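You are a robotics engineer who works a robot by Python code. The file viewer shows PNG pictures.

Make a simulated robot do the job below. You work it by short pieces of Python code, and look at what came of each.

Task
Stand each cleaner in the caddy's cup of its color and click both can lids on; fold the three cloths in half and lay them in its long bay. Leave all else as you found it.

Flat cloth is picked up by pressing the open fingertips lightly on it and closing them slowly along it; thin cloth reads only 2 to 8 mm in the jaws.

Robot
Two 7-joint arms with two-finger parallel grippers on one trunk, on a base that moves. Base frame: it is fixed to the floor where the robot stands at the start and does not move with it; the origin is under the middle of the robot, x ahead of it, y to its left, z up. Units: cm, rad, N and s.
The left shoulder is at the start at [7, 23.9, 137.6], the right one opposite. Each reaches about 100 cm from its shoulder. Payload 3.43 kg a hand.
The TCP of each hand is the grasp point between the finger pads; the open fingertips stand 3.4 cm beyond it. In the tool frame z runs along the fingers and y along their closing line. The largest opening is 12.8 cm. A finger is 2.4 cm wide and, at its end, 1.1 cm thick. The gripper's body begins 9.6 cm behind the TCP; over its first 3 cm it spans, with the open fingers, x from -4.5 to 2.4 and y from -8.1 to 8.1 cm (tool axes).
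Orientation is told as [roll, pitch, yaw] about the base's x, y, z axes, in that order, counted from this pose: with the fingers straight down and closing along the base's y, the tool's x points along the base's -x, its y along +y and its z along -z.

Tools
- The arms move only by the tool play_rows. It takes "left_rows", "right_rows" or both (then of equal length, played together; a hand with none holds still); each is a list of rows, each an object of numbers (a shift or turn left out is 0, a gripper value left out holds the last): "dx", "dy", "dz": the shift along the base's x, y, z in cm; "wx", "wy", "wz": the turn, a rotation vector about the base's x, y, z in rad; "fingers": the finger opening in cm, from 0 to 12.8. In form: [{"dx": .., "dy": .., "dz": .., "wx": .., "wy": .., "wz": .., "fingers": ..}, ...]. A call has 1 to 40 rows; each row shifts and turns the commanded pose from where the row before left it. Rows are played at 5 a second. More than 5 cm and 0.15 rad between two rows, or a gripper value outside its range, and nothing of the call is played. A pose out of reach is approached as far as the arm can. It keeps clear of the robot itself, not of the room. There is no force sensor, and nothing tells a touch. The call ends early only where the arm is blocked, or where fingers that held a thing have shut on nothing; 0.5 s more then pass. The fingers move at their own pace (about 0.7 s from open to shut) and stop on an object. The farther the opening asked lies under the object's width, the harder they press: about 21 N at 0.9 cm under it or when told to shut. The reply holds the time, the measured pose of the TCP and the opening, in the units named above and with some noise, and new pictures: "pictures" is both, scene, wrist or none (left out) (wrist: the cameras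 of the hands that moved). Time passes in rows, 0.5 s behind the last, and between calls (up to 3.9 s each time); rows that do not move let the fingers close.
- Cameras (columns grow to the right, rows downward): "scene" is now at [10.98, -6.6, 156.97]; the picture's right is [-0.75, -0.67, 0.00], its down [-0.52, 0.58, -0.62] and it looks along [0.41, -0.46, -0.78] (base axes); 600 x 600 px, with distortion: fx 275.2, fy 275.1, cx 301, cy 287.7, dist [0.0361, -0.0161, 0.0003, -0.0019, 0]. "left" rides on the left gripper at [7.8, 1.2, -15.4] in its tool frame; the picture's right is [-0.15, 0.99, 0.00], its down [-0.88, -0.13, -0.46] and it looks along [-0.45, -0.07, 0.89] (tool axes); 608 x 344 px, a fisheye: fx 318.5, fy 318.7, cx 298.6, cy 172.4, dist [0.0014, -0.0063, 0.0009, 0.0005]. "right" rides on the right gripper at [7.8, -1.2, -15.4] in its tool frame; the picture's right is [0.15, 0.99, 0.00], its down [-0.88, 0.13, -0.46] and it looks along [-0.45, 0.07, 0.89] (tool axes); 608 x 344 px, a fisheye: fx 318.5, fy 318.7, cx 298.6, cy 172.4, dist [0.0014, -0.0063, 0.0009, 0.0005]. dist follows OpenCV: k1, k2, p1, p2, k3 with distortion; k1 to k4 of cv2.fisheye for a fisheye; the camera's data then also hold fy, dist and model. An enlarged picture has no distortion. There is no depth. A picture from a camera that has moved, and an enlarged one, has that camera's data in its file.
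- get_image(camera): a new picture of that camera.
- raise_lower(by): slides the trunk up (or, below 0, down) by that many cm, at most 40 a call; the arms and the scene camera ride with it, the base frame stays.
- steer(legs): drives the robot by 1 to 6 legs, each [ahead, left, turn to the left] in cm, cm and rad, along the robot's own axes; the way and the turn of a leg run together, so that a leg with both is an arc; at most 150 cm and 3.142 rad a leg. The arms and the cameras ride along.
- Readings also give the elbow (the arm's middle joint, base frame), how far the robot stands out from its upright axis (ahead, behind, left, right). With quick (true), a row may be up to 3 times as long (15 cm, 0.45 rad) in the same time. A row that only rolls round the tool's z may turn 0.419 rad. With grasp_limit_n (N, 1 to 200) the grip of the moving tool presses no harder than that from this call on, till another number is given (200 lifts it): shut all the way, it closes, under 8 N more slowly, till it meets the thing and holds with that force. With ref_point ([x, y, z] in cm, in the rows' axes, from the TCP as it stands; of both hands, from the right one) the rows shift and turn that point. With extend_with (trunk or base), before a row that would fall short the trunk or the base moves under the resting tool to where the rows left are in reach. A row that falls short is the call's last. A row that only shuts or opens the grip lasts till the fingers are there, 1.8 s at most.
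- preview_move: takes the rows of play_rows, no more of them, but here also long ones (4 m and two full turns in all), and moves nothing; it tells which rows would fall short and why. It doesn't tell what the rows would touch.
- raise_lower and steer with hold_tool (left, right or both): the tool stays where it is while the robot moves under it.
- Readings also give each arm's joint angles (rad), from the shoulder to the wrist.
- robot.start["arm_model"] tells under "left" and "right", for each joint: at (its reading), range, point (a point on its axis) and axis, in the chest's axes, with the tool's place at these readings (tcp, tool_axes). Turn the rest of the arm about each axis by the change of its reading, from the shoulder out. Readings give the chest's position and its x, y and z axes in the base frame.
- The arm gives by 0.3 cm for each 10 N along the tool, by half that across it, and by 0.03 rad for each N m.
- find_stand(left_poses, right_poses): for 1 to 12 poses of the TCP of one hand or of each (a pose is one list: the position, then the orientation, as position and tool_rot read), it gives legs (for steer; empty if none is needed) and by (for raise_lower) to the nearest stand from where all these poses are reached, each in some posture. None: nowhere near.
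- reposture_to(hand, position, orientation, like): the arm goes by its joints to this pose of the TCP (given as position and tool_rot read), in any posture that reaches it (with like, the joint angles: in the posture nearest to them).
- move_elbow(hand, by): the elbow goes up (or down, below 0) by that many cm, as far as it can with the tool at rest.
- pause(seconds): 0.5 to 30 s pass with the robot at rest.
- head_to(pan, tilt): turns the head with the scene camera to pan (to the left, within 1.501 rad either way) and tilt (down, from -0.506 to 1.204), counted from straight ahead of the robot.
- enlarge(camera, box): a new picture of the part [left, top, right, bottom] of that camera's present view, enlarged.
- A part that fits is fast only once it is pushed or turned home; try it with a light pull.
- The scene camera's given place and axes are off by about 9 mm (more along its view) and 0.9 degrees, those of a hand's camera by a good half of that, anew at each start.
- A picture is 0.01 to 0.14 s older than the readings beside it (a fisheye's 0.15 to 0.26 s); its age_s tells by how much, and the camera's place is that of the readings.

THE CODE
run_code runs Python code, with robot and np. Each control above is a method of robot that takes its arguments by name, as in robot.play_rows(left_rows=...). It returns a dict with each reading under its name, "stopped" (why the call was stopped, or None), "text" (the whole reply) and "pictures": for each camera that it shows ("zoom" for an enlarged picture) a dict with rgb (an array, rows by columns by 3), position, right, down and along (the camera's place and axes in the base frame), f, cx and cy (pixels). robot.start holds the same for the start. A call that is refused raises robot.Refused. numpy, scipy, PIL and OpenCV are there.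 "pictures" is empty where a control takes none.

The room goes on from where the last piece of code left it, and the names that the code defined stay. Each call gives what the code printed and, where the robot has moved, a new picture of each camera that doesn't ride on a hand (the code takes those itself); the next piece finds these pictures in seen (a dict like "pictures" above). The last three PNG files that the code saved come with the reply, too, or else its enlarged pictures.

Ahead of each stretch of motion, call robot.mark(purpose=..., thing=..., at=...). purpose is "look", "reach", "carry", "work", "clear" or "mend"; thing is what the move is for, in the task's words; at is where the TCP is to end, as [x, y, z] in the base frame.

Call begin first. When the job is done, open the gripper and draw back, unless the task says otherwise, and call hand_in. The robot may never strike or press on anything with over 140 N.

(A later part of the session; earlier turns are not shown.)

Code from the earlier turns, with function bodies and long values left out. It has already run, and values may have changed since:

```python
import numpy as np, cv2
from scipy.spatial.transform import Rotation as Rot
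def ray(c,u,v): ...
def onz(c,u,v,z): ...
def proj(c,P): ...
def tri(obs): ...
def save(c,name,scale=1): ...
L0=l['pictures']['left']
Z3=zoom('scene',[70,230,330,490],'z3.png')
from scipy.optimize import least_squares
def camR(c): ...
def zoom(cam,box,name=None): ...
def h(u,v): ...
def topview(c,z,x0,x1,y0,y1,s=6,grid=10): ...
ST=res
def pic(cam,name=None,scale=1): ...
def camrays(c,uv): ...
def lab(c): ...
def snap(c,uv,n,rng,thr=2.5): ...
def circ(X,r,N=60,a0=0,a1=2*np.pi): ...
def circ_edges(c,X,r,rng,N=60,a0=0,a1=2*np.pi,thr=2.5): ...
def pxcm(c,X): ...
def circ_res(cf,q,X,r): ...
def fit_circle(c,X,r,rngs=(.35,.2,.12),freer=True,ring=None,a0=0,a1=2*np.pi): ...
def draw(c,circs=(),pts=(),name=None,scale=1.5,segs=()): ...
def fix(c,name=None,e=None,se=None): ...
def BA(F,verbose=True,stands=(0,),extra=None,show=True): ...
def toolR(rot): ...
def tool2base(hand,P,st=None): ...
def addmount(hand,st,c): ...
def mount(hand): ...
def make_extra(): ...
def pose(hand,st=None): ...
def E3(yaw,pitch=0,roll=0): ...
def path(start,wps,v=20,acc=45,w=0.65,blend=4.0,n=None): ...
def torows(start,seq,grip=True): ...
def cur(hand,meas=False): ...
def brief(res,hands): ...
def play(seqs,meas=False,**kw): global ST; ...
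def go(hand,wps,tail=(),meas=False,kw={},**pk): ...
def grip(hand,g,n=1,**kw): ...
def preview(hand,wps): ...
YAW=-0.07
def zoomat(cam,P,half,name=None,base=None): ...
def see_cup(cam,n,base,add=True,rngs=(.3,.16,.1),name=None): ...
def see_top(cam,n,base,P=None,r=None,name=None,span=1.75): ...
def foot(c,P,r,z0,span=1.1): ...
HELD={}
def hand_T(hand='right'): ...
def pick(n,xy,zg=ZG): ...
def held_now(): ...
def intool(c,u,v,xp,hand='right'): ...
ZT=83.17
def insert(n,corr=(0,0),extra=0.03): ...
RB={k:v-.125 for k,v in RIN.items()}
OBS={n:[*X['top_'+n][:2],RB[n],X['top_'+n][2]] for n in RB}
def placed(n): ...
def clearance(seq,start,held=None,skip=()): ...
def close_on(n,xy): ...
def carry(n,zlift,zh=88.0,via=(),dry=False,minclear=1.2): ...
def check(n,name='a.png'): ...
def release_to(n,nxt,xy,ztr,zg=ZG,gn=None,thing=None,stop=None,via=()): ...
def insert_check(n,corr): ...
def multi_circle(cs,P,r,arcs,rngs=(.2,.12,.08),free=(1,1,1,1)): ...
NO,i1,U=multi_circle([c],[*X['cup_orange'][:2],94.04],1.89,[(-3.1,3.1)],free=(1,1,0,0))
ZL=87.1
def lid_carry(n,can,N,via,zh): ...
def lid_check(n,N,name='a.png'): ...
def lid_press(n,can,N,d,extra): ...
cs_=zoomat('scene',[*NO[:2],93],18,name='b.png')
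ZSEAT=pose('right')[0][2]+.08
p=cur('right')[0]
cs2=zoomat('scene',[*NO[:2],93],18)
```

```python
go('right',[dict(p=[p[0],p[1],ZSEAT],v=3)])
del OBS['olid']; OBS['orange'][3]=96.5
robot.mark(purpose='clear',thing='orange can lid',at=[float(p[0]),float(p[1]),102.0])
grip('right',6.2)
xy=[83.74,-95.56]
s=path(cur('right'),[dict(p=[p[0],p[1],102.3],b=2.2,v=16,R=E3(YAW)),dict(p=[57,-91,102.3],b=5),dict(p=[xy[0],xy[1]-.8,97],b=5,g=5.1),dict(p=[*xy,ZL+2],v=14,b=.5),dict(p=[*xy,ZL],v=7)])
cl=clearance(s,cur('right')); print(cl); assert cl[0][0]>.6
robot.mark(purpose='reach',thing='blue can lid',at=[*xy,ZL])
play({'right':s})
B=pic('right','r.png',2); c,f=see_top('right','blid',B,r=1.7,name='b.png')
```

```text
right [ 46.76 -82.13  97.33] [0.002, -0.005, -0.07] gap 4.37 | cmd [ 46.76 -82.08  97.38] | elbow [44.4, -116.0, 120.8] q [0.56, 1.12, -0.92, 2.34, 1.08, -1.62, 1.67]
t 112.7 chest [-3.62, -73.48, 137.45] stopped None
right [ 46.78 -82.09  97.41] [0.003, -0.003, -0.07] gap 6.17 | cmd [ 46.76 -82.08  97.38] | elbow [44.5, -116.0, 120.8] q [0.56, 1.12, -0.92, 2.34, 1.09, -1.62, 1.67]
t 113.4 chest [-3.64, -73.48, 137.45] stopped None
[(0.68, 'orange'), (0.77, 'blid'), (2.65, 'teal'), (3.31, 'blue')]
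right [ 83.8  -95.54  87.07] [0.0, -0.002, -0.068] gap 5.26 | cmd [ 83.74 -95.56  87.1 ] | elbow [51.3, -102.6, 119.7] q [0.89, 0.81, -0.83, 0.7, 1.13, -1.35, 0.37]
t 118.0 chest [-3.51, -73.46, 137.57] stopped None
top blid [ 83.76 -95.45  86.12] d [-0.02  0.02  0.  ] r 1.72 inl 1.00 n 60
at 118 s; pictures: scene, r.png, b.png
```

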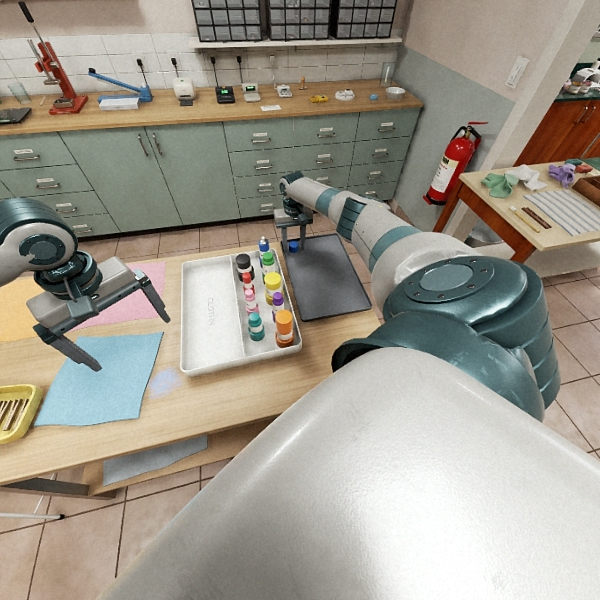

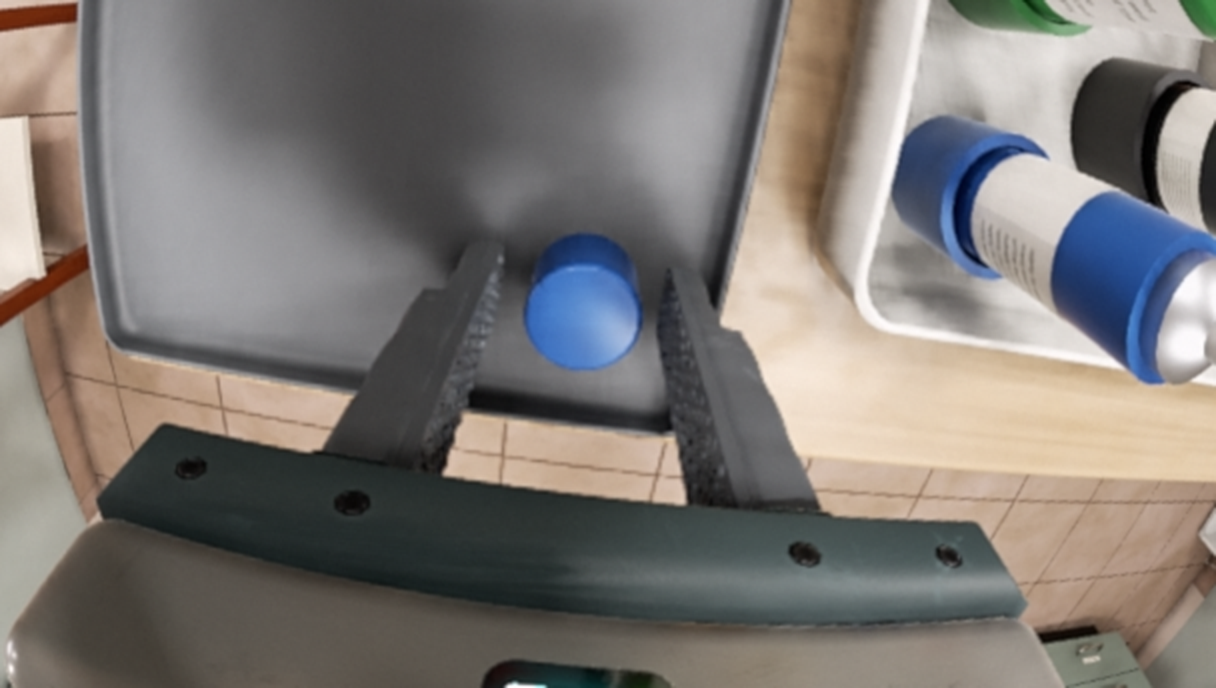

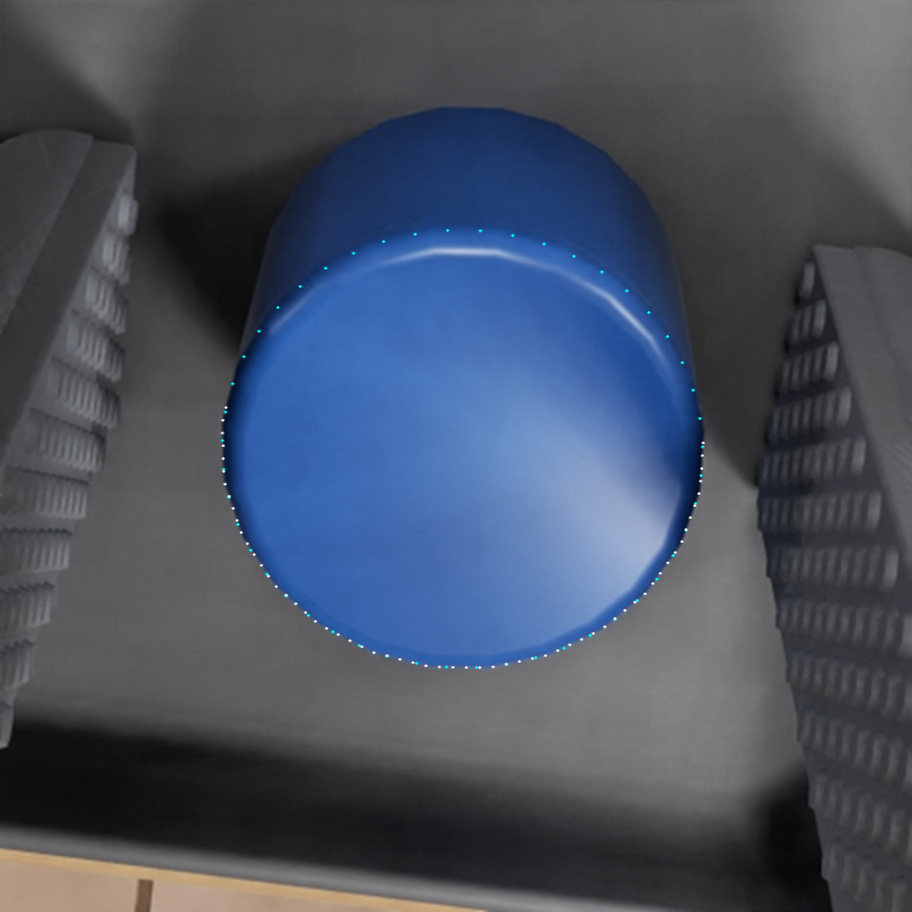

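```python
NB=np.array([78.62,-83.45,95.24,1.38])
close_on('blid',[83.77,-95.47])
lid_carry('blid','blue',NB,[(82.5,-92.5,98.8)],96.2)
c=lid_check('blid',NB)
cs_=zoomat('scene',[*NB[:2],94],14,name='b.png')
```

```text
right [ 83.73 -95.55  87.08] [0.0, 0.002, -0.068] gap 3.37 | cmd [ 83.74 -95.56  87.1 ] | elbow [51.3, -102.6, 119.7] q [0.89, 0.81, -0.83, 0.7, 1.13, -1.35, 0.37]
t 118.8 chest [-3.52, -73.47, 137.57] stopped None
foot in hand [ 0.04  0.08 -3.91]
clear [(4.18, 'green'), (5.19, 'black'), (7.38, 'cup_blue'), (9.78, 'cup_green')] 11
    [ 1.67 -3.83 99.17]
    [ 0.44 -1.   99.28]
    [ 0.06 -0.14 98.53]
    [ 0.    0.   97.18]
    [ 0.   0.  96.2]
right [ 78.52 -83.45 100.16] [0.0, 0.002, -0.068] gap 3.37 | cmd [ 78.58 -83.47 100.11] | elbow [51.8, -105.0, 122.8] q [0.96, 0.89, -0.87, 1.28, 1.16, -1.65, 0.84]
t 121.4 chest [-3.52, -73.44, 137.48] stopped None
lid foot [ 78.56 -83.43  96.25] [-0.0, -0.0, 1.0] neck [ 78.62 -83.45  95.24   1.38]
at 121 s; pictures: scene, a.png, b.png
```

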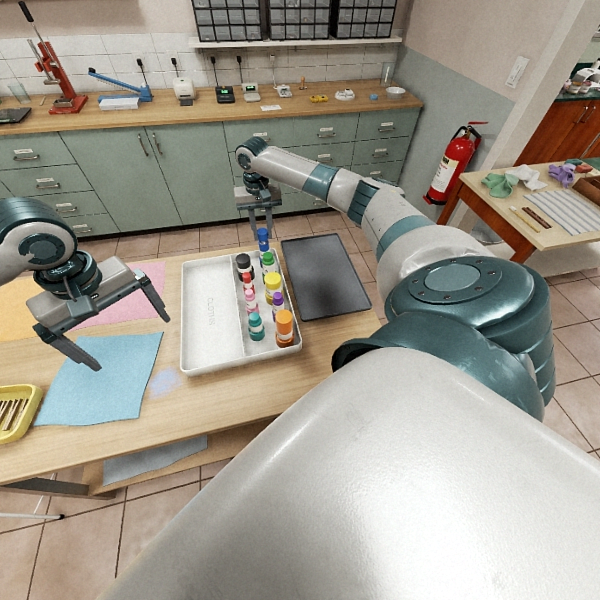

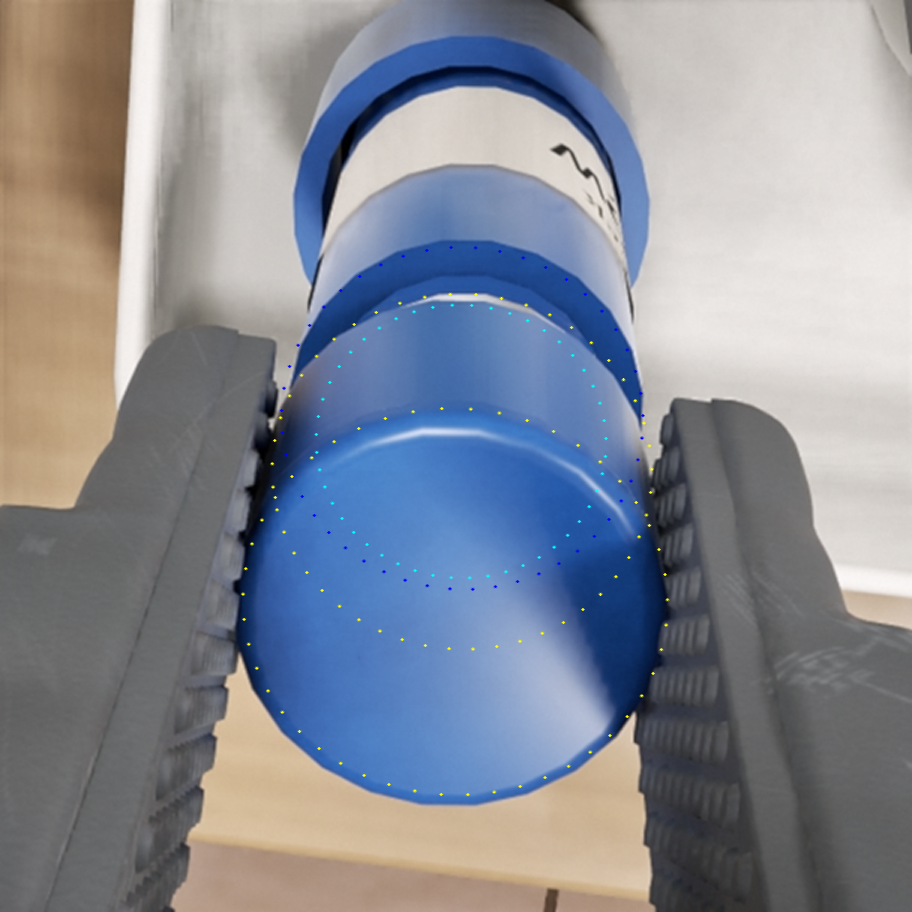

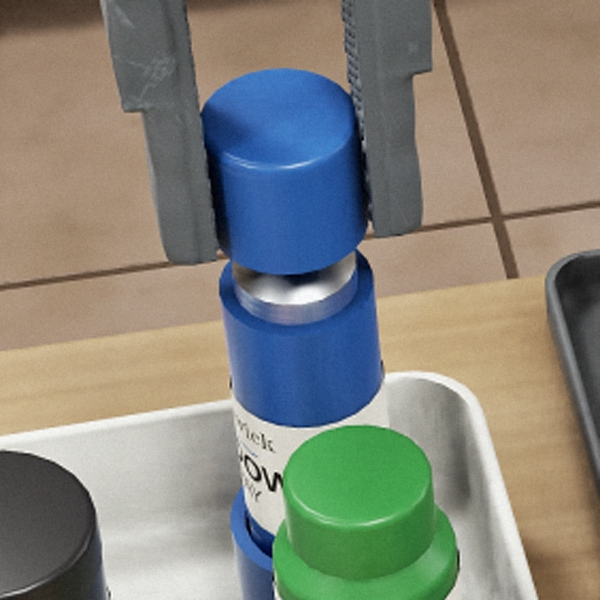

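```python
lid_press('blid','blue',NB,[-.08,0],.6)
c=lid_check('blid',NB)
cs_=zoomat('scene',[*NB[:2],94],14,name='b.png')
```

```text
right [ 78.44 -83.44  98.48] [0.0, -0.009, -0.078] gap 3.37 | cmd [ 78.44 -83.45  97.97] | elbow [51.6, -104.8, 122.0] q [0.94, 0.88, -0.87, 1.26, 1.14, -1.61, 0.85]
t 122.7 chest [-3.7, -73.43, 137.5] stopped None
foot [ 78.52 -83.42  94.57] lag [0.   0.01 0.51]
lid foot [ 78.52 -83.42  94.57] [-0.011, 0.001, 1.0] neck [ 78.62 -83.45  95.24   1.38]
at 123 s; pictures: scene, a.png, b.png
```

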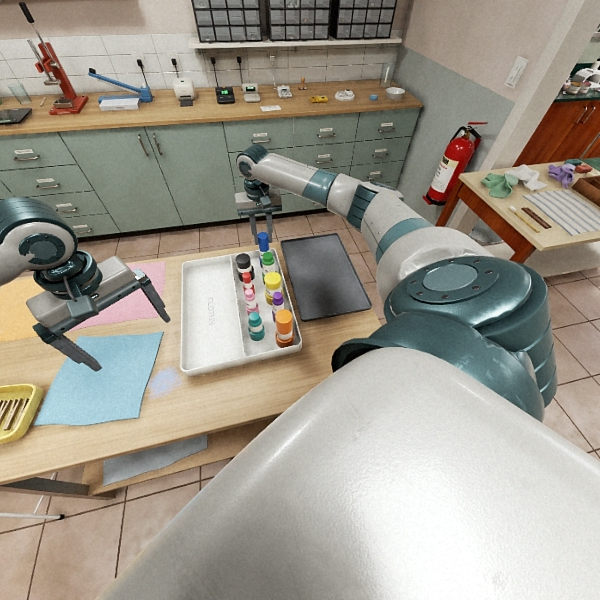

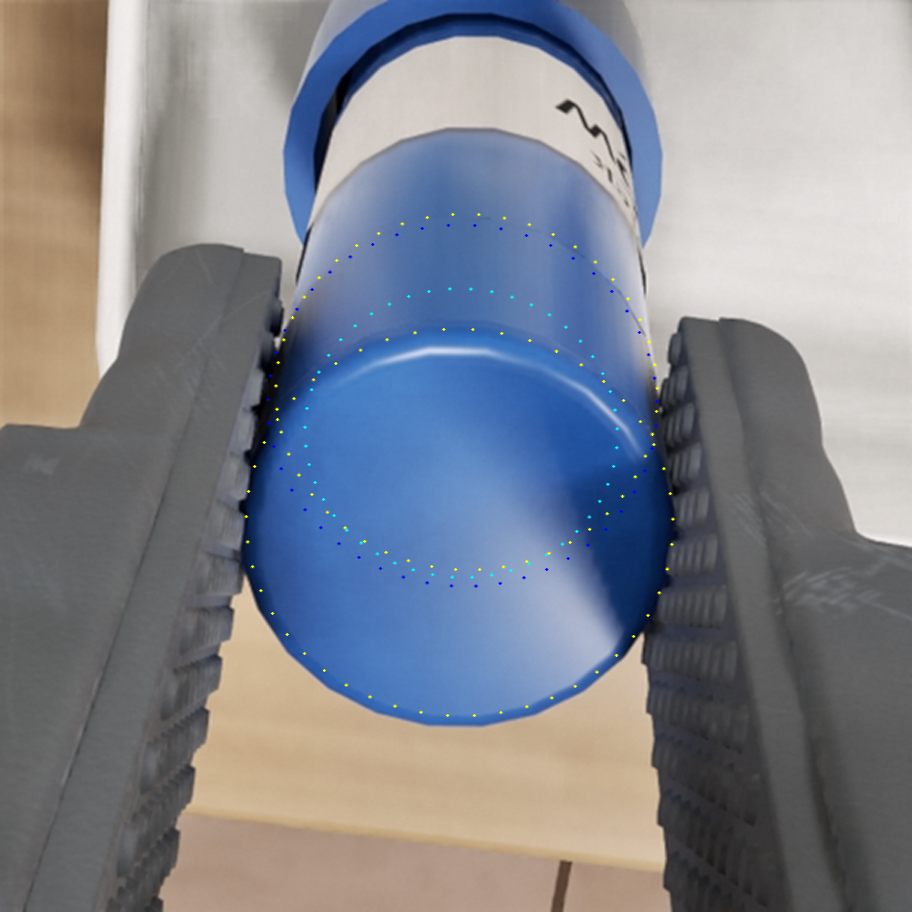

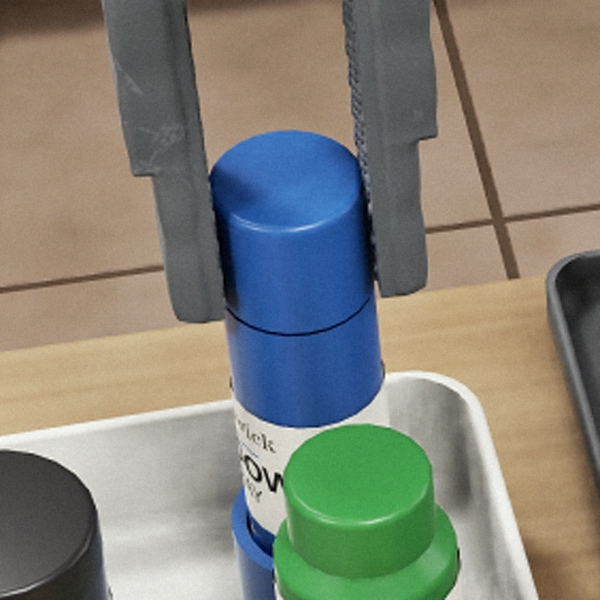

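```python
ZSEAT=pose('right')[0][2]+.06
p=cur('right')[0]
robot.mark(purpose='work',thing='blue can lid',at=[float(p[0]),float(p[1]),float(ZSEAT+.8)])
go('right',[dict(p=[p[0],p[1],ZSEAT+.8],v=3)])
cs2=zoomat('scene',[*NB[:2],94],14)
save(np.hstack([cs_['rgb'],cs2['rgb']]),'b.png')
c=lid_check('blid',NB)
```

```text
right [ 78.47 -83.45  99.37] [-0.002, -0.005, -0.077] gap 3.37 | cmd [ 78.44 -83.45  99.34] | elbow [51.7, -105.0, 122.4] q [0.95, 0.89, -0.86, 1.28, 1.14, -1.63, 0.85]
t 124.1 chest [-3.53, -73.44, 137.47] stopped None
lid foot [ 78.53 -83.44  95.46] [-0.007, 0.003, 1.0] neck [ 78.62 -83.45  95.24   1.38]
at 124 s; pictures: scene, b.png, a.png
```

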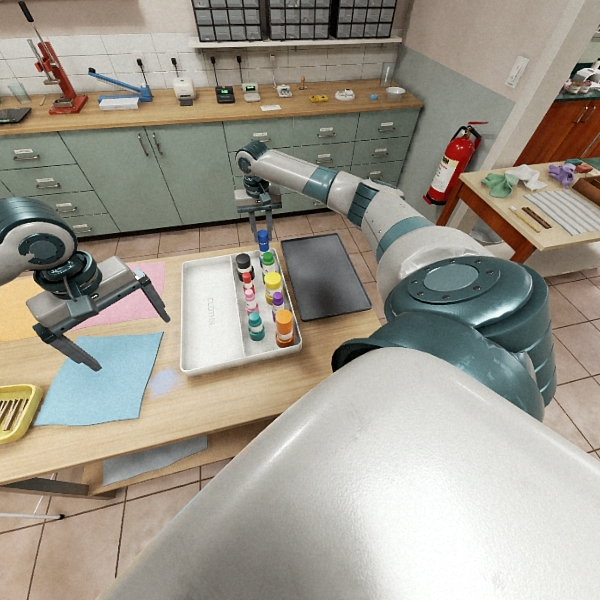

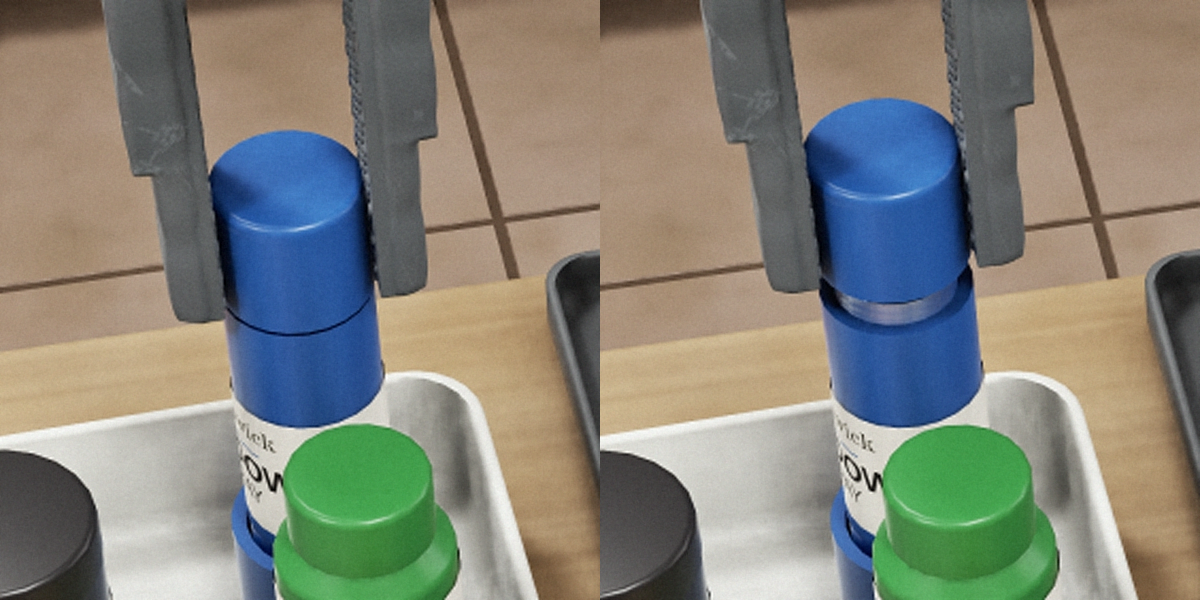

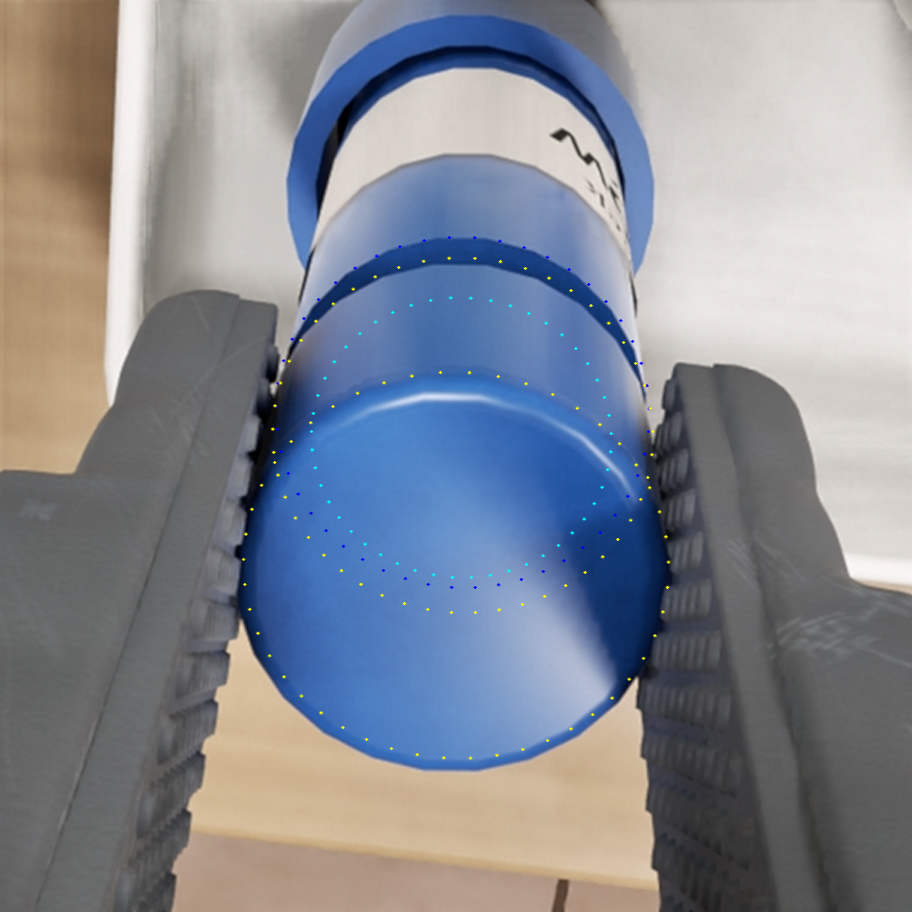

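```python
p=cur('right')[0]
robot.mark(purpose='mend',thing='blue can lid',at=[float(p[0]),float(p[1]),101.3])
go('right',[dict(p=[p[0]+.04,p[1],101.3],v=6,R=E3(YAW,pitch=.006))])
B=pic('right'); Fo,ax=held_now(); print(Fo,ax.round(3).tolist())
c=zoomat('right',[*NB[:2],96.5],62,base=B)
n1,i1,U1=multi_circle([c],NB[:3],1.38,[(-1.1,1.1)],free=(1,1,0,0)); print('neck',n1,i1)
n2,i2,U2=multi_circle([c],NB[:3]-[0,0,.58],1.75,[(-1.3,1.3)],free=(1,1,0,0)); print('shoulder',n2,i2)
l1,i3,U3=multi_circle([c],Fo+[.05,0,0],1.72,[(-1.1,1.1)],free=(1,1,0,0)); print('lid foot',l1,i3)
l2,i4,U4=multi_circle([c],Fo+ax*2.92+[.08,0,0],1.72,[(2.0,4.28)],free=(1,1,0,0)); print('lid top',l2,i4)
draw(c,circs=[(n1[:3],n1[3]),(n2[:3],n2[3],(0,0,255)),(l1[:3],l1[3],(255,255,0)),(l2[:3],l2[3],(255,255,0))],name='a.png')
cs2=zoomat('scene',[*NB[:2],96],14)
draw(cs2,circs=[(n1[:3],n1[3]),(n2[:3],n2[3],(0,0,255)),(l1[:3],l1[3],(255,255,0)),(l2[:3],l2[3],(255,255,0))],name='b.png');None
```

```text
right [ 78.58 -83.48 101.29] [0.0, 0.003, -0.077] gap 3.37 | cmd [ 78.48 -83.45 101.3 ] | elbow [52.0, -104.9, 123.1] q [0.97, 0.89, -0.86, 1.28, 1.16, -1.67, 0.85]
t 125.7 chest [-3.53, -73.44, 137.47] stopped None
[ 78.61 -83.46  97.38] [0.001, -0.0, 1.0]
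neck [ 78.55 -83.44  95.24   1.38] 1.0
shoulder [ 78.58 -83.44  94.66   1.75] 1.0
lid foot [ 78.65 -83.48  97.38   1.72] 0.98
lid top [ 78.68 -83.48 100.3    1.72] 1.0
at 126 s; pictures: scene, a.png, b.png
```

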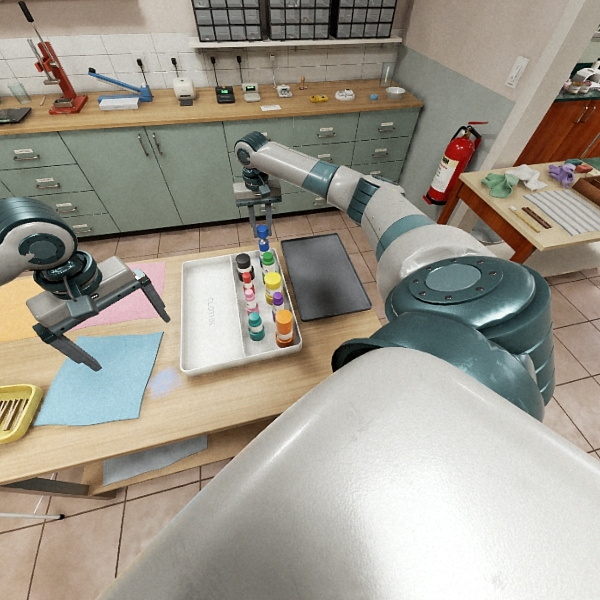

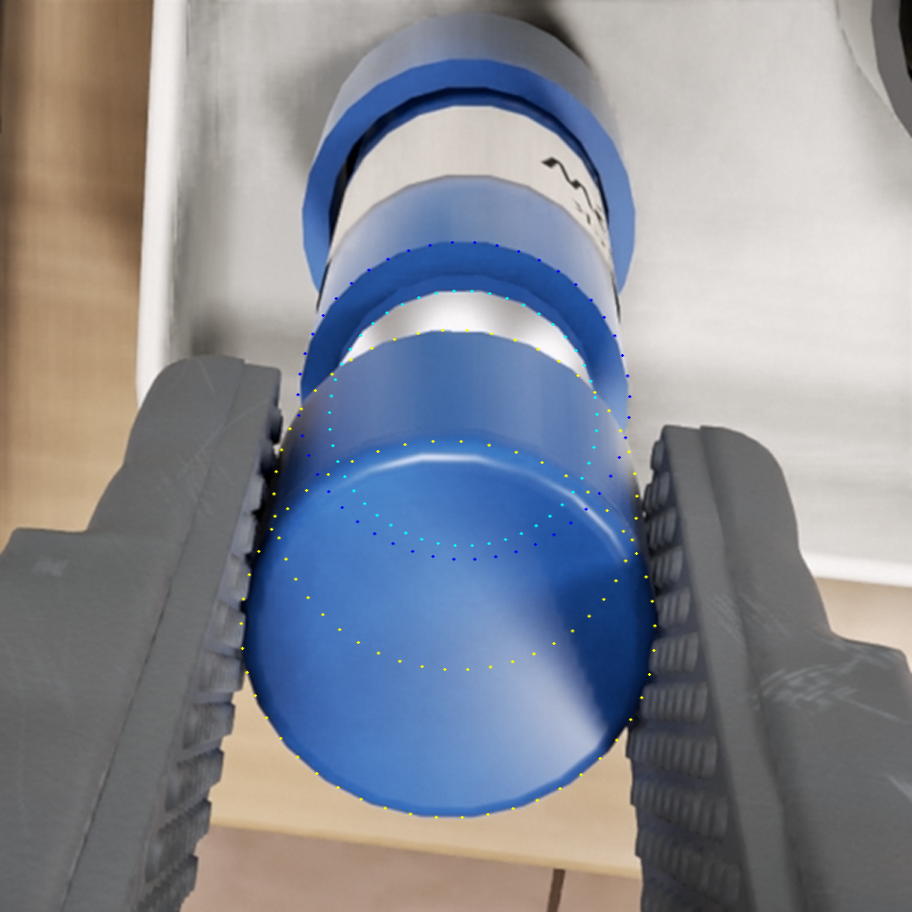

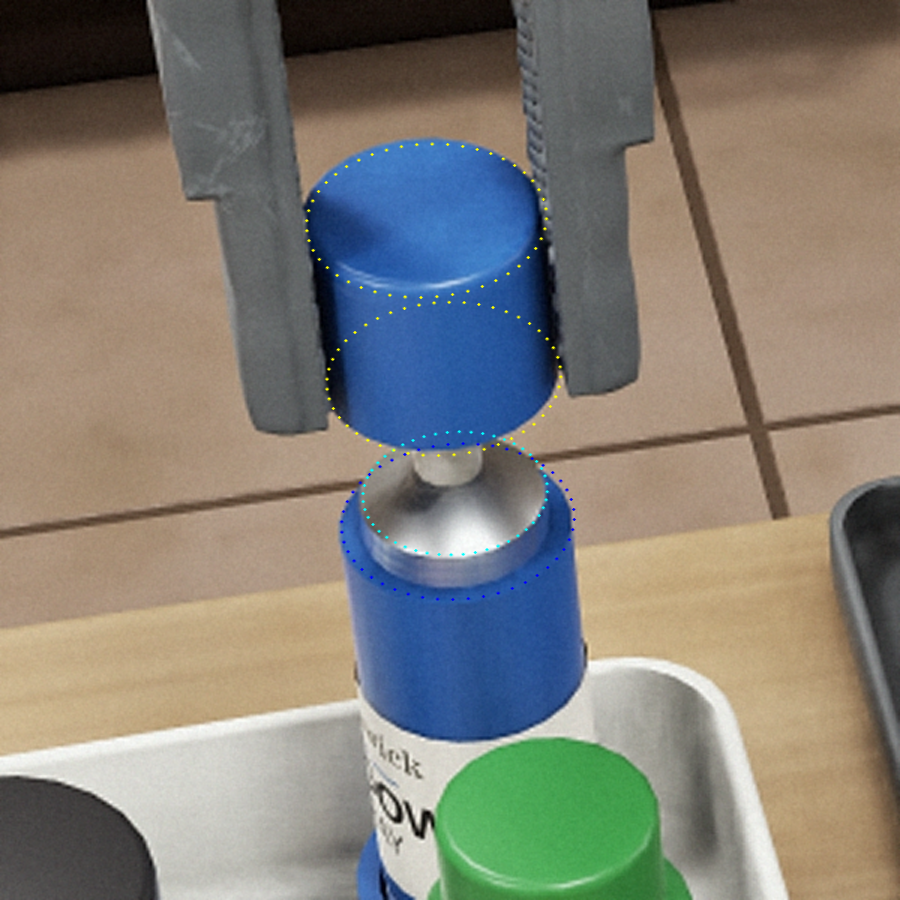

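```python
p,_=pose('right'); pc=cur('right')[0]
robot.mark(purpose='work',thing='blue can lid',at=[78.52,-83.44,98.35])
go('right',[dict(p=[pc[0]+.0,pc[1]+.02,99.9],v=5,b=.1),dict(p=[pc[0]+.02,pc[1]+.02,97.4],v=2.2)],tail=[2.26])
print('foot',held_now(),'lag',pose('right')[0]-cur('right')[0])
cs3=zoomat('scene',[*NB[:2],94],14)
save(np.hstack([cs_['rgb'],cs3['rgb']]),'b.png')
```

```text
right [ 78.51 -83.45  98.38] [0.004, -0.002, -0.077] gap 3.37 | cmd [ 78.5  -83.43  97.4 ] | elbow [51.7, -104.6, 122.2] q [0.95, 0.88, -0.88, 1.24, 1.15, -1.6, 0.83]
t 127.6 chest [-3.86, -73.41, 137.58] stopped None
foot (array([ 78.56, -83.41,  94.47]), array([-0., -0.,  1.])) lag [ 0.01 -0.02  0.98]
at 128 s; pictures: scene, b.png
```

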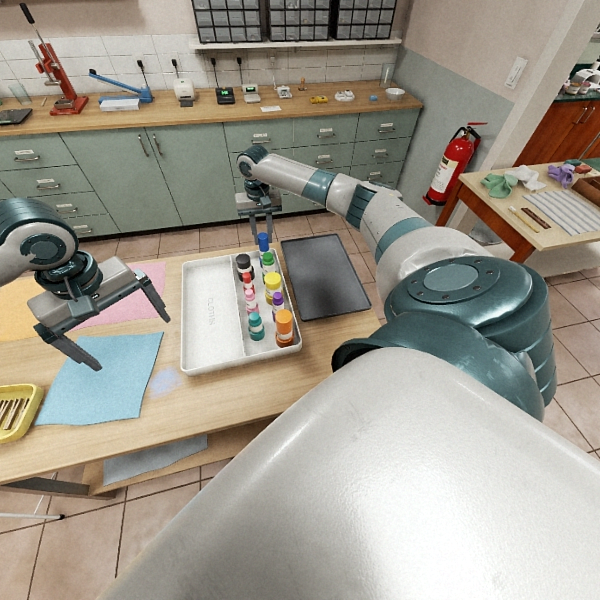

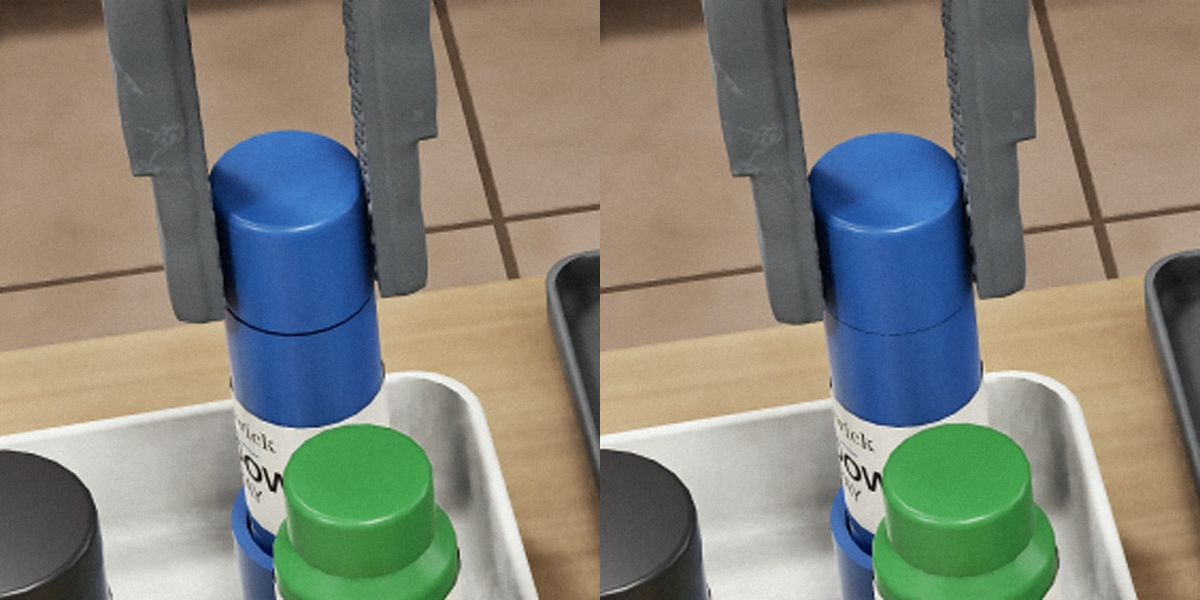

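```python
ZSEAT=98.48
p=cur('right')[0]
go('right',[dict(p=[p[0],p[1],ZSEAT+.8],v=3)])
cs4=zoomat('scene',[*NB[:2],94],14)
save(np.hstack([cs3['rgb'],cs4['rgb']]),'b.png')
```

```text
right [ 78.5  -83.44  99.15] [0.0, 0.004, -0.077] gap 3.37 | cmd [ 78.5  -83.43  99.28] | elbow [51.7, -104.8, 122.5] q [0.96, 0.89, -0.88, 1.26, 1.16, -1.63, 0.84]
t 128.8 chest [-3.55, -73.44, 137.53] stopped None
at 129 s; pictures: scene, b.png
```

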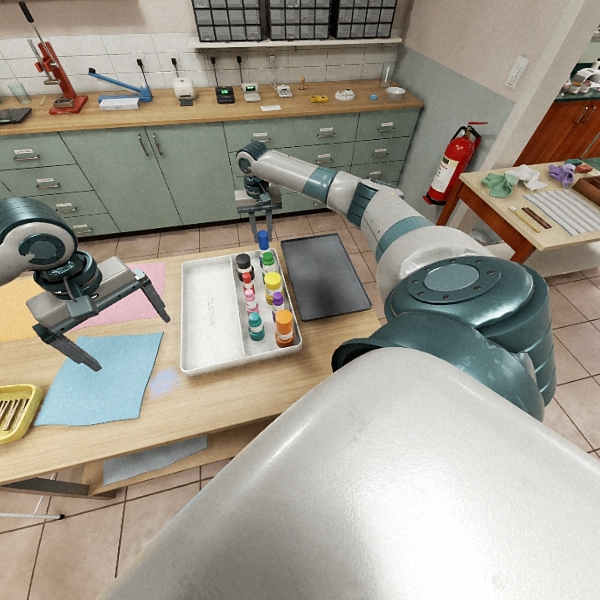

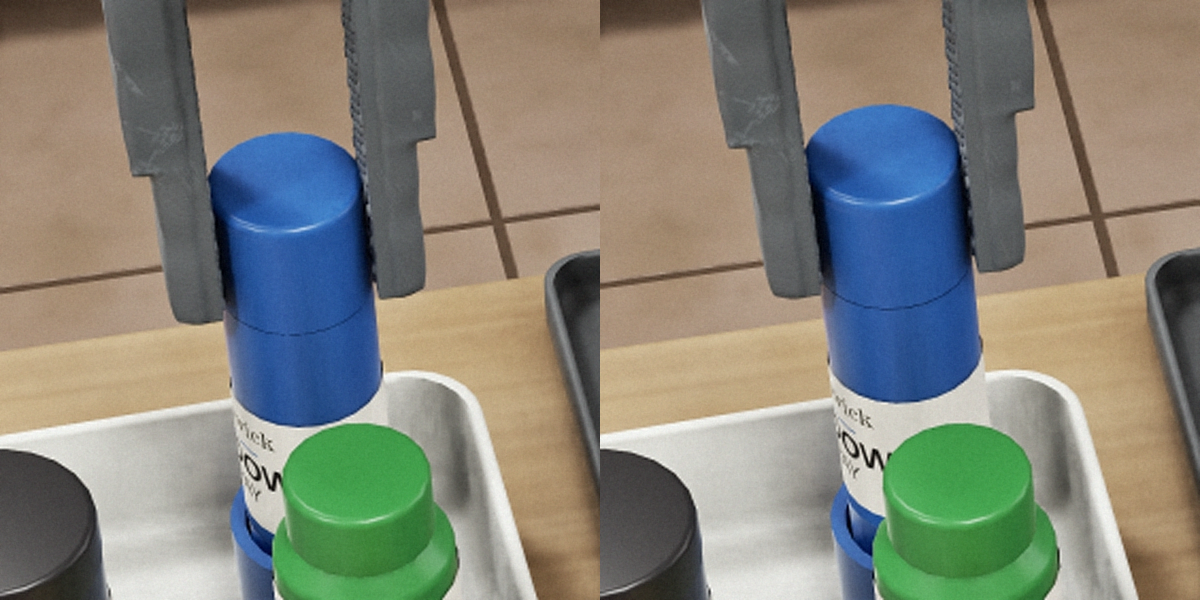

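```python
go('right',[dict(p=[p[0],p[1],ZSEAT],v=3)])
robot.mark(purpose='clear',thing='blue can lid',at=[float(p[0]),float(p[1]),104.0])
grip('right',5.2)
del OBS['blid']; OBS['blue'][3]=97.7
ZTAB=82.7
C1=zoom('scene',[165,240,315,390]); C2=zoom('scene',[0,240,200,440]); C3=zoom('left',[220,40,470,290])
save(topview(C1,87.2,35,95,-100,-45,s=14,grid=5),'a.png')
save(np.hstack([topview(Z3,ZTAB,30,100,-55,10,s=10,grid=5),topview(C2,ZTAB,30,100,-55,10,s=10,grid=5)]),'b.png')
save(np.hstack([topview(L0,ZTAB,30,100,-55,10,s=10,grid=5),topview(C3,ZTAB,30,100,-55,10,s=10,grid=5)]),'c.png')
```

```text
right [ 78.5 -83.4  98.4] [0.0, 0.005, -0.077] gap 3.37 | cmd [ 78.5  -83.43  98.48] | elbow [51.7, -104.7, 122.2] q [0.95, 0.88, -0.88, 1.25, 1.15, -1.62, 0.84]
t 129.6 chest [-3.51, -73.44, 137.54] stopped None
right [ 78.5  -83.45  98.39] [0.002, 0.005, -0.077] gap 5.17 | cmd [ 78.5  -83.43  98.48] | elbow [51.7, -104.7, 122.2] q [0.95, 0.88, -0.88, 1.25, 1.15, -1.62, 0.84]
t 130.2 chest [-3.52, -73.44, 137.54] stopped None
at 130 s; pictures: scene, a.png, b.png, c.png
```

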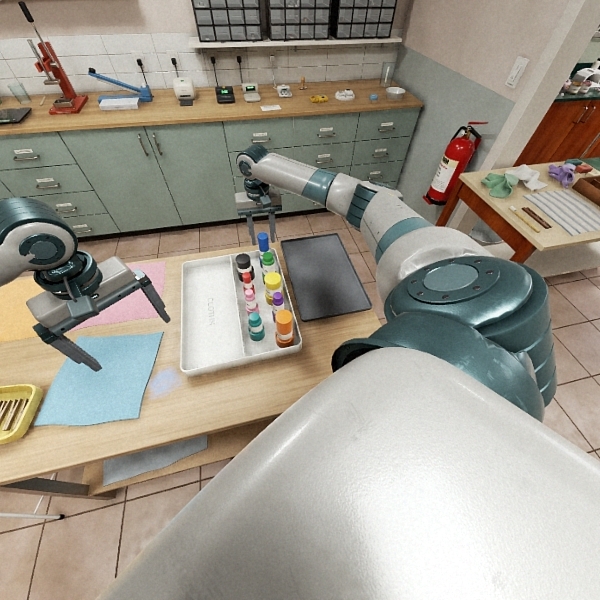

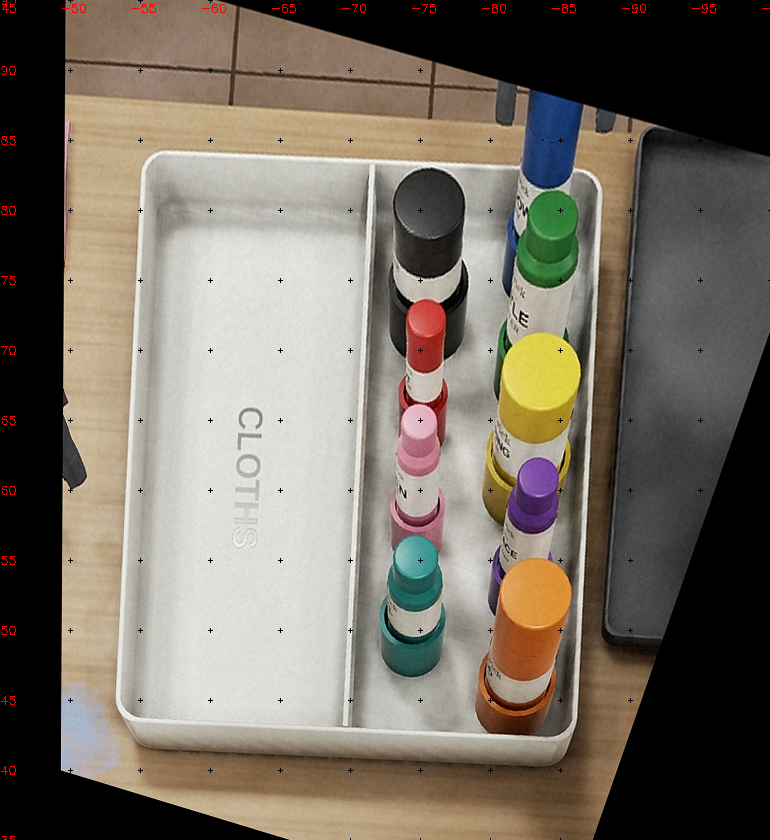

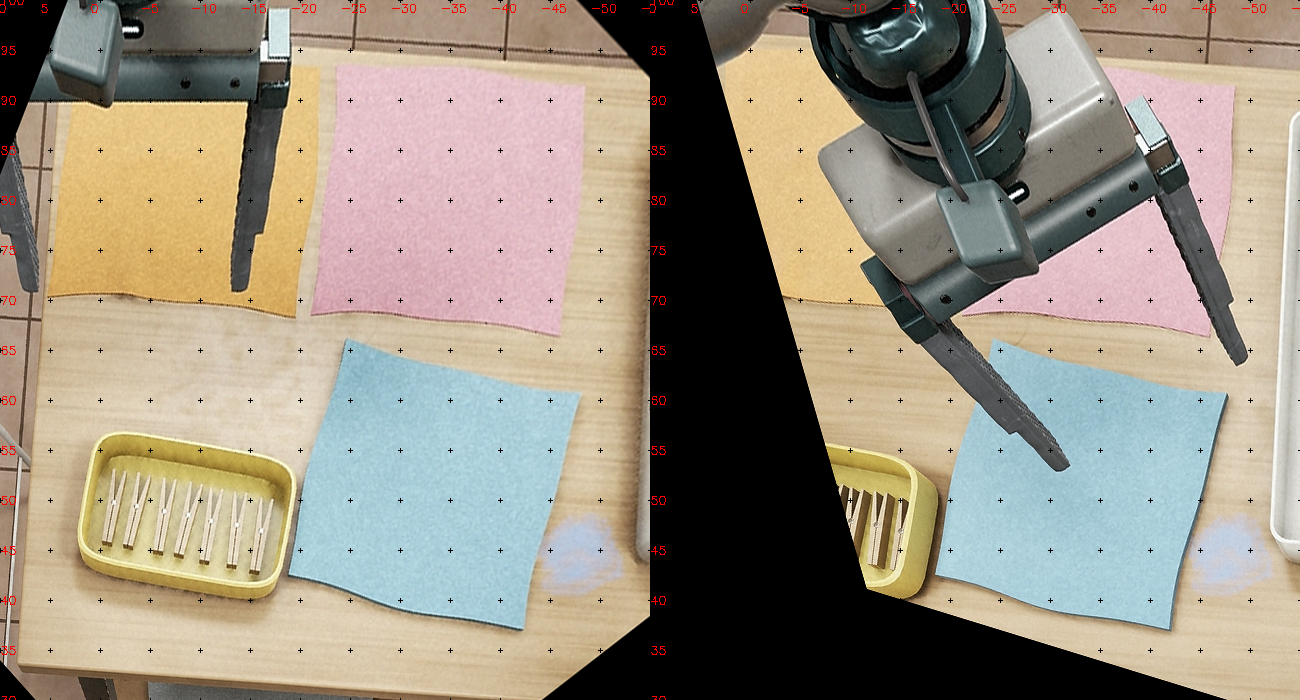

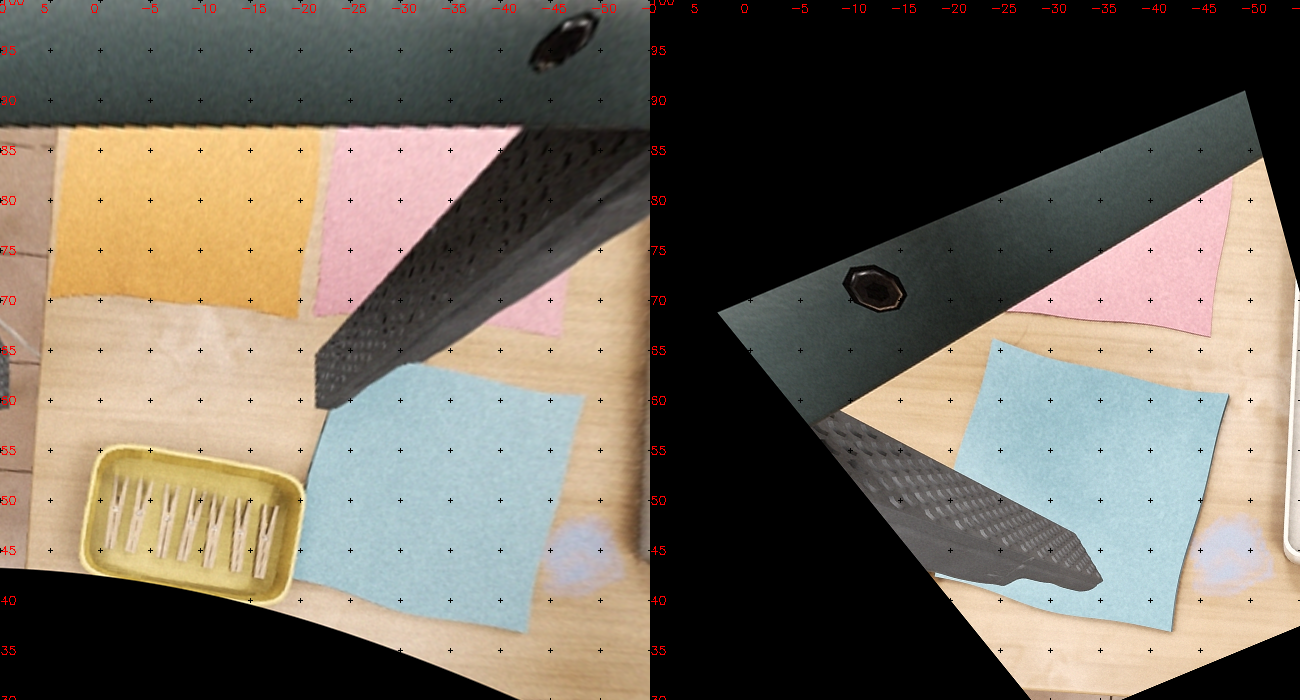

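```python
def frame(corners):
    c=np.array(corners,float); ctr=c.mean(0)
    d=(c[0]+c[1]-c[2]-c[3])/2; e=(c[0]+c[3]-c[1]-c[2])/2
    yaw=(np.arctan2(d[1],d[0])+np.arctan2(e[1],e[0])-np.pi/2)/2
    return ctr,yaw,np.linalg.norm(d),np.linalg.norm(e)
CL={'blue':frame([(66.1,-24.4),(60.6,-47.8),(37.0,-42.2),(42.5,-18.8)]),'pink':frame([(93.4,-23.6),(91.5,-48.4),(66.4,-46.0),(68.5,-21.2)]),'orange':frame([(95.4,3.1),(93.3,-21.8),(68.3,-19.6),(70.4,5.3)])}
print(CL)
def pair(ctr,yaw,half,z):
    d=np.array([np.cos(yaw),np.sin(yaw)])*half
    return np.r_[ctr[:2]-d,z],np.r_[ctr[:2]+d,z]
ctr,yw,_,_=CL['blue']; pl,pr=pair(ctr,yw,9.5,106); print(pl,pr)
p=cur('right')[0]
wr=[dict(p=[p[0],p[1],105.5],b=2.5,v=14),dict(p=pr,R=E3(yw),g=5.5,v=22)]
wl=[dict(p=pl,R=E3(yw),g=5.5,v=12)]
sr=path(cur('right'),wr); sl=path(cur('left'),wl); print(len(sr),len(sl),clearance(sr,cur('right')))
sl2=sl+[sl[-1]]*(len(sr)-len(sl))
print(robot.preview_move(left_rows=torows(cur('left'),sl2),right_rows=torows(cur('right'),sr))['text'])
for z in (86.1,):
    a,b=pair(ctr,yw,9.5,z); a2,b2=pair(np.array([63.5,-67.5]),-.047,9.5,88)
    print(robot.find_stand(left_poses=[[*a,0,0,yw],[*a2,0,0,-.047]],right_poses=[[*b,0,0,yw],[*b2,0,0,-.047]])['text'])
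```

```text
{'blue': (array([ 51.55, -33.3 ]), np.float64(-0.2319158488033547), np.float64(24.25530869727284), np.float64(24.03767875648562)), 'pink': (array([ 79.95, -34.8 ]), np.float64(-0.08808885967613223), np.float64(25.114935795259363), np.float64(24.88051446413438)), 'orange': (array([81.85, -8.25]), np.float64(-0.08595606642919584), np.float64(25.096613317338253), np.float64(24.988397307550564))}
[ 42.3  -31.12 106.  ] [ 60.8  -35.48 106.  ]
17 10 [(0.79, 'blue'), (3.44, 'black'), (5.03, 'green'), (7.95, 'cup_blue')]
every row is in reach
legs: [[15.0, 15.0, 0.0], [0.0, 0.0, -0.262]]
by: -20.0
at 130 s; pictures: scene
```

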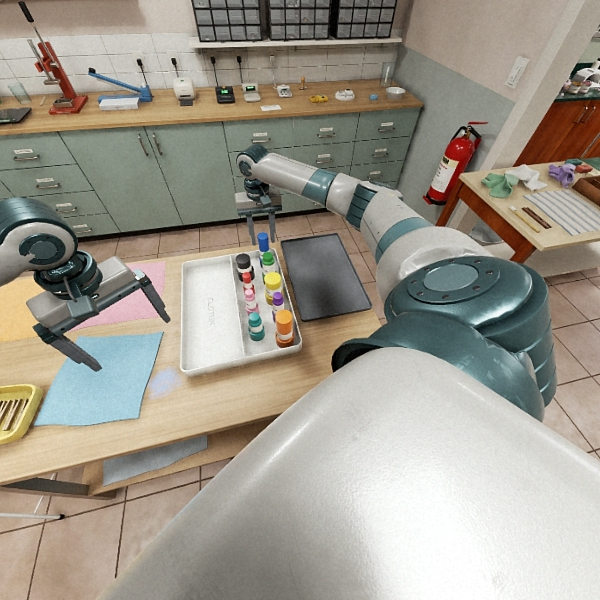

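```python
a,b=pair(ctr,yw,9.5,86.1); a2,b2=pair(np.array([63.5,-67.5]),-.047,9.5,88)
for nm,kw in dict(a=dict(left_poses=[[*a,0,0,yw]]),b=dict(right_poses=[[*b,0,0,yw]]),a2=dict(left_poses=[[*a2,0,0,-.047]]),b2=dict(right_poses=[[*b2,0,0,-.047]])).items():
    print(nm,robot.find_stand(**kw)['text'].replace('\n',' '))
AM=robot.start['arm_model']
def fk(hand,q,chest,head):
    m=AM[hand]; P=np.array(m['point']+[m['tcp']],float); A=np.array(m['axis'],float); T=np.array(m['tool_axes'],float).T
    for i in range(7):
        R=Rot.from_rotvec(A[i]/np.linalg.norm(A[i])*(q[i]-m['at'][i])).as_matrix(); o=P[i].copy()
        P[i+1:]=(P[i+1:]-o)@R.T+o; A[i+1:]=A[i+1:]@R.T; T=R@T
    Rz=Rot.from_rotvec([0,0,head]).as_matrix()
    return P@Rz.T+chest,Rz@T
def ik(hand,p,R,q0,chest,head):
    rg=np.array(AM[hand]['range']); Tt=R.as_matrix()@np.diag([-1.,1,-1])
    q=np.clip(q0,rg[:,0]+.03,rg[:,1]-.03)
    def f(q):
        P,T=fk(hand,q,chest,head); return np.r_[P[-1]-p,Rot.from_matrix(T@Tt.T).as_rotvec()*30,(q-q0)*.3]
    s=least_squares(f,q,bounds=(rg[:,0]+.02,rg[:,1]-.02)); P,T=fk(hand,s.x,chest,head)
    return s.x,P,np.linalg.norm(s.fun[:6])
for hand in ('left','right'):
    P,T=fk(hand,ST[hand+'_joint angles'],np.array(ST['chest position']),.54); print(hand,P[-1],ST[hand+'_position'],P[3],ST[hand+'_elbow'])
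def segd(a,b,c,d):
    t=np.linspace(0,1,25)[:,None]; A=a+(b-a)*t; B=c+(d-c)*t
    return np.linalg.norm(A[:,None]-B[None],axis=2).min()
def trial(chest,head,poses,ql=None,qr=None):
    ql=np.array(ST['left_joint angles']) if ql is None else ql; qr=np.array(ST['right_joint angles']) if qr is None else qr
    for pl_,pr_,R in poses:
        ql,Pl,el=ik('left',pl_,R,ql,np.array(chest),head); qr,Pr,er=ik('right',pr_,R,qr,np.array(chest),head)
        print('L',ql,'e%.2f'%el,Pl[3].round(0),'R',qr,'e%.2f'%er,Pr[3].round(0),'fore-wrist %.1f %.1f'%(segd(Pr[3],Pr[5],Pl[5],Pl[7]),segd(Pl[3],Pl[5],Pr[5],Pr[7])))
    return ql,qr
trial([-3.5,-73.44,123.5],.54,[(a,b,E3(yw)),(a2,b2,E3(-.047))])
trial([1.5,-53,123.5],.28,[(a,b,E3(yw)),(a2,b2,E3(-.047))])
```

```text
a legs: [] by: -10.0
b legs: [[15.0, 15.0, 0.0]] by: 0.0
a2 legs: [[0.0, 0.0, -0.262]] by: -20.0
b2 legs: [[0.0, 0.0, 0.262]] by: -10.0
left [ 42.59 -50.54 111.34] [42.79, -50.66, 110.89] [ 23.38 -22.66 134.77] [23.2, -22.8, 134.7]
right [ 78.36 -83.26  99.13] [78.5, -83.45, 98.39] [  51.92 -104.47  122.4 ] [51.7, -104.7, 122.2]
L [ 1.4   0.5  -1.7   1.64 -1.73  1.38 -2.74] e0.01 [ 14. -14. 117.] R [ 1.18 -0.02 -1.04  0.79  0.92 -1.65  1.46] e0.01 [ 47. -66. 109.] fore-wrist 18.7 19.0
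L [ 1.38 -0.29 -1.67  1.16 -1.72  1.47 -2.26] e0.00 [ 31. -42. 116.] R [ 1.03  0.68 -0.94  1.36  1.11 -1.74  1.1 ] e0.00 [ 54. -96. 108.] fore-wrist 16.1 19.0
L [ 1.38  0.53 -1.76  2.13 -1.86  1.43 -2.01] e0.00 [ 32.   1. 116.] R [ 1.    0.14 -1.06  1.45  0.94 -1.86  1.58] e0.00 [ 51. -67. 102.] fore-wrist 19.0 19.0
L [ 1.34 -0.37 -1.66  1.21 -1.77  1.5  -1.87] e0.01 [ 43. -35. 115.] R [ 0.97  0.74 -0.91  1.53  1.13 -1.76  0.93] e0.00 [ 50. -92. 107.] fore-wrist 14.2 19.0
at 130 s; pictures: scene
```

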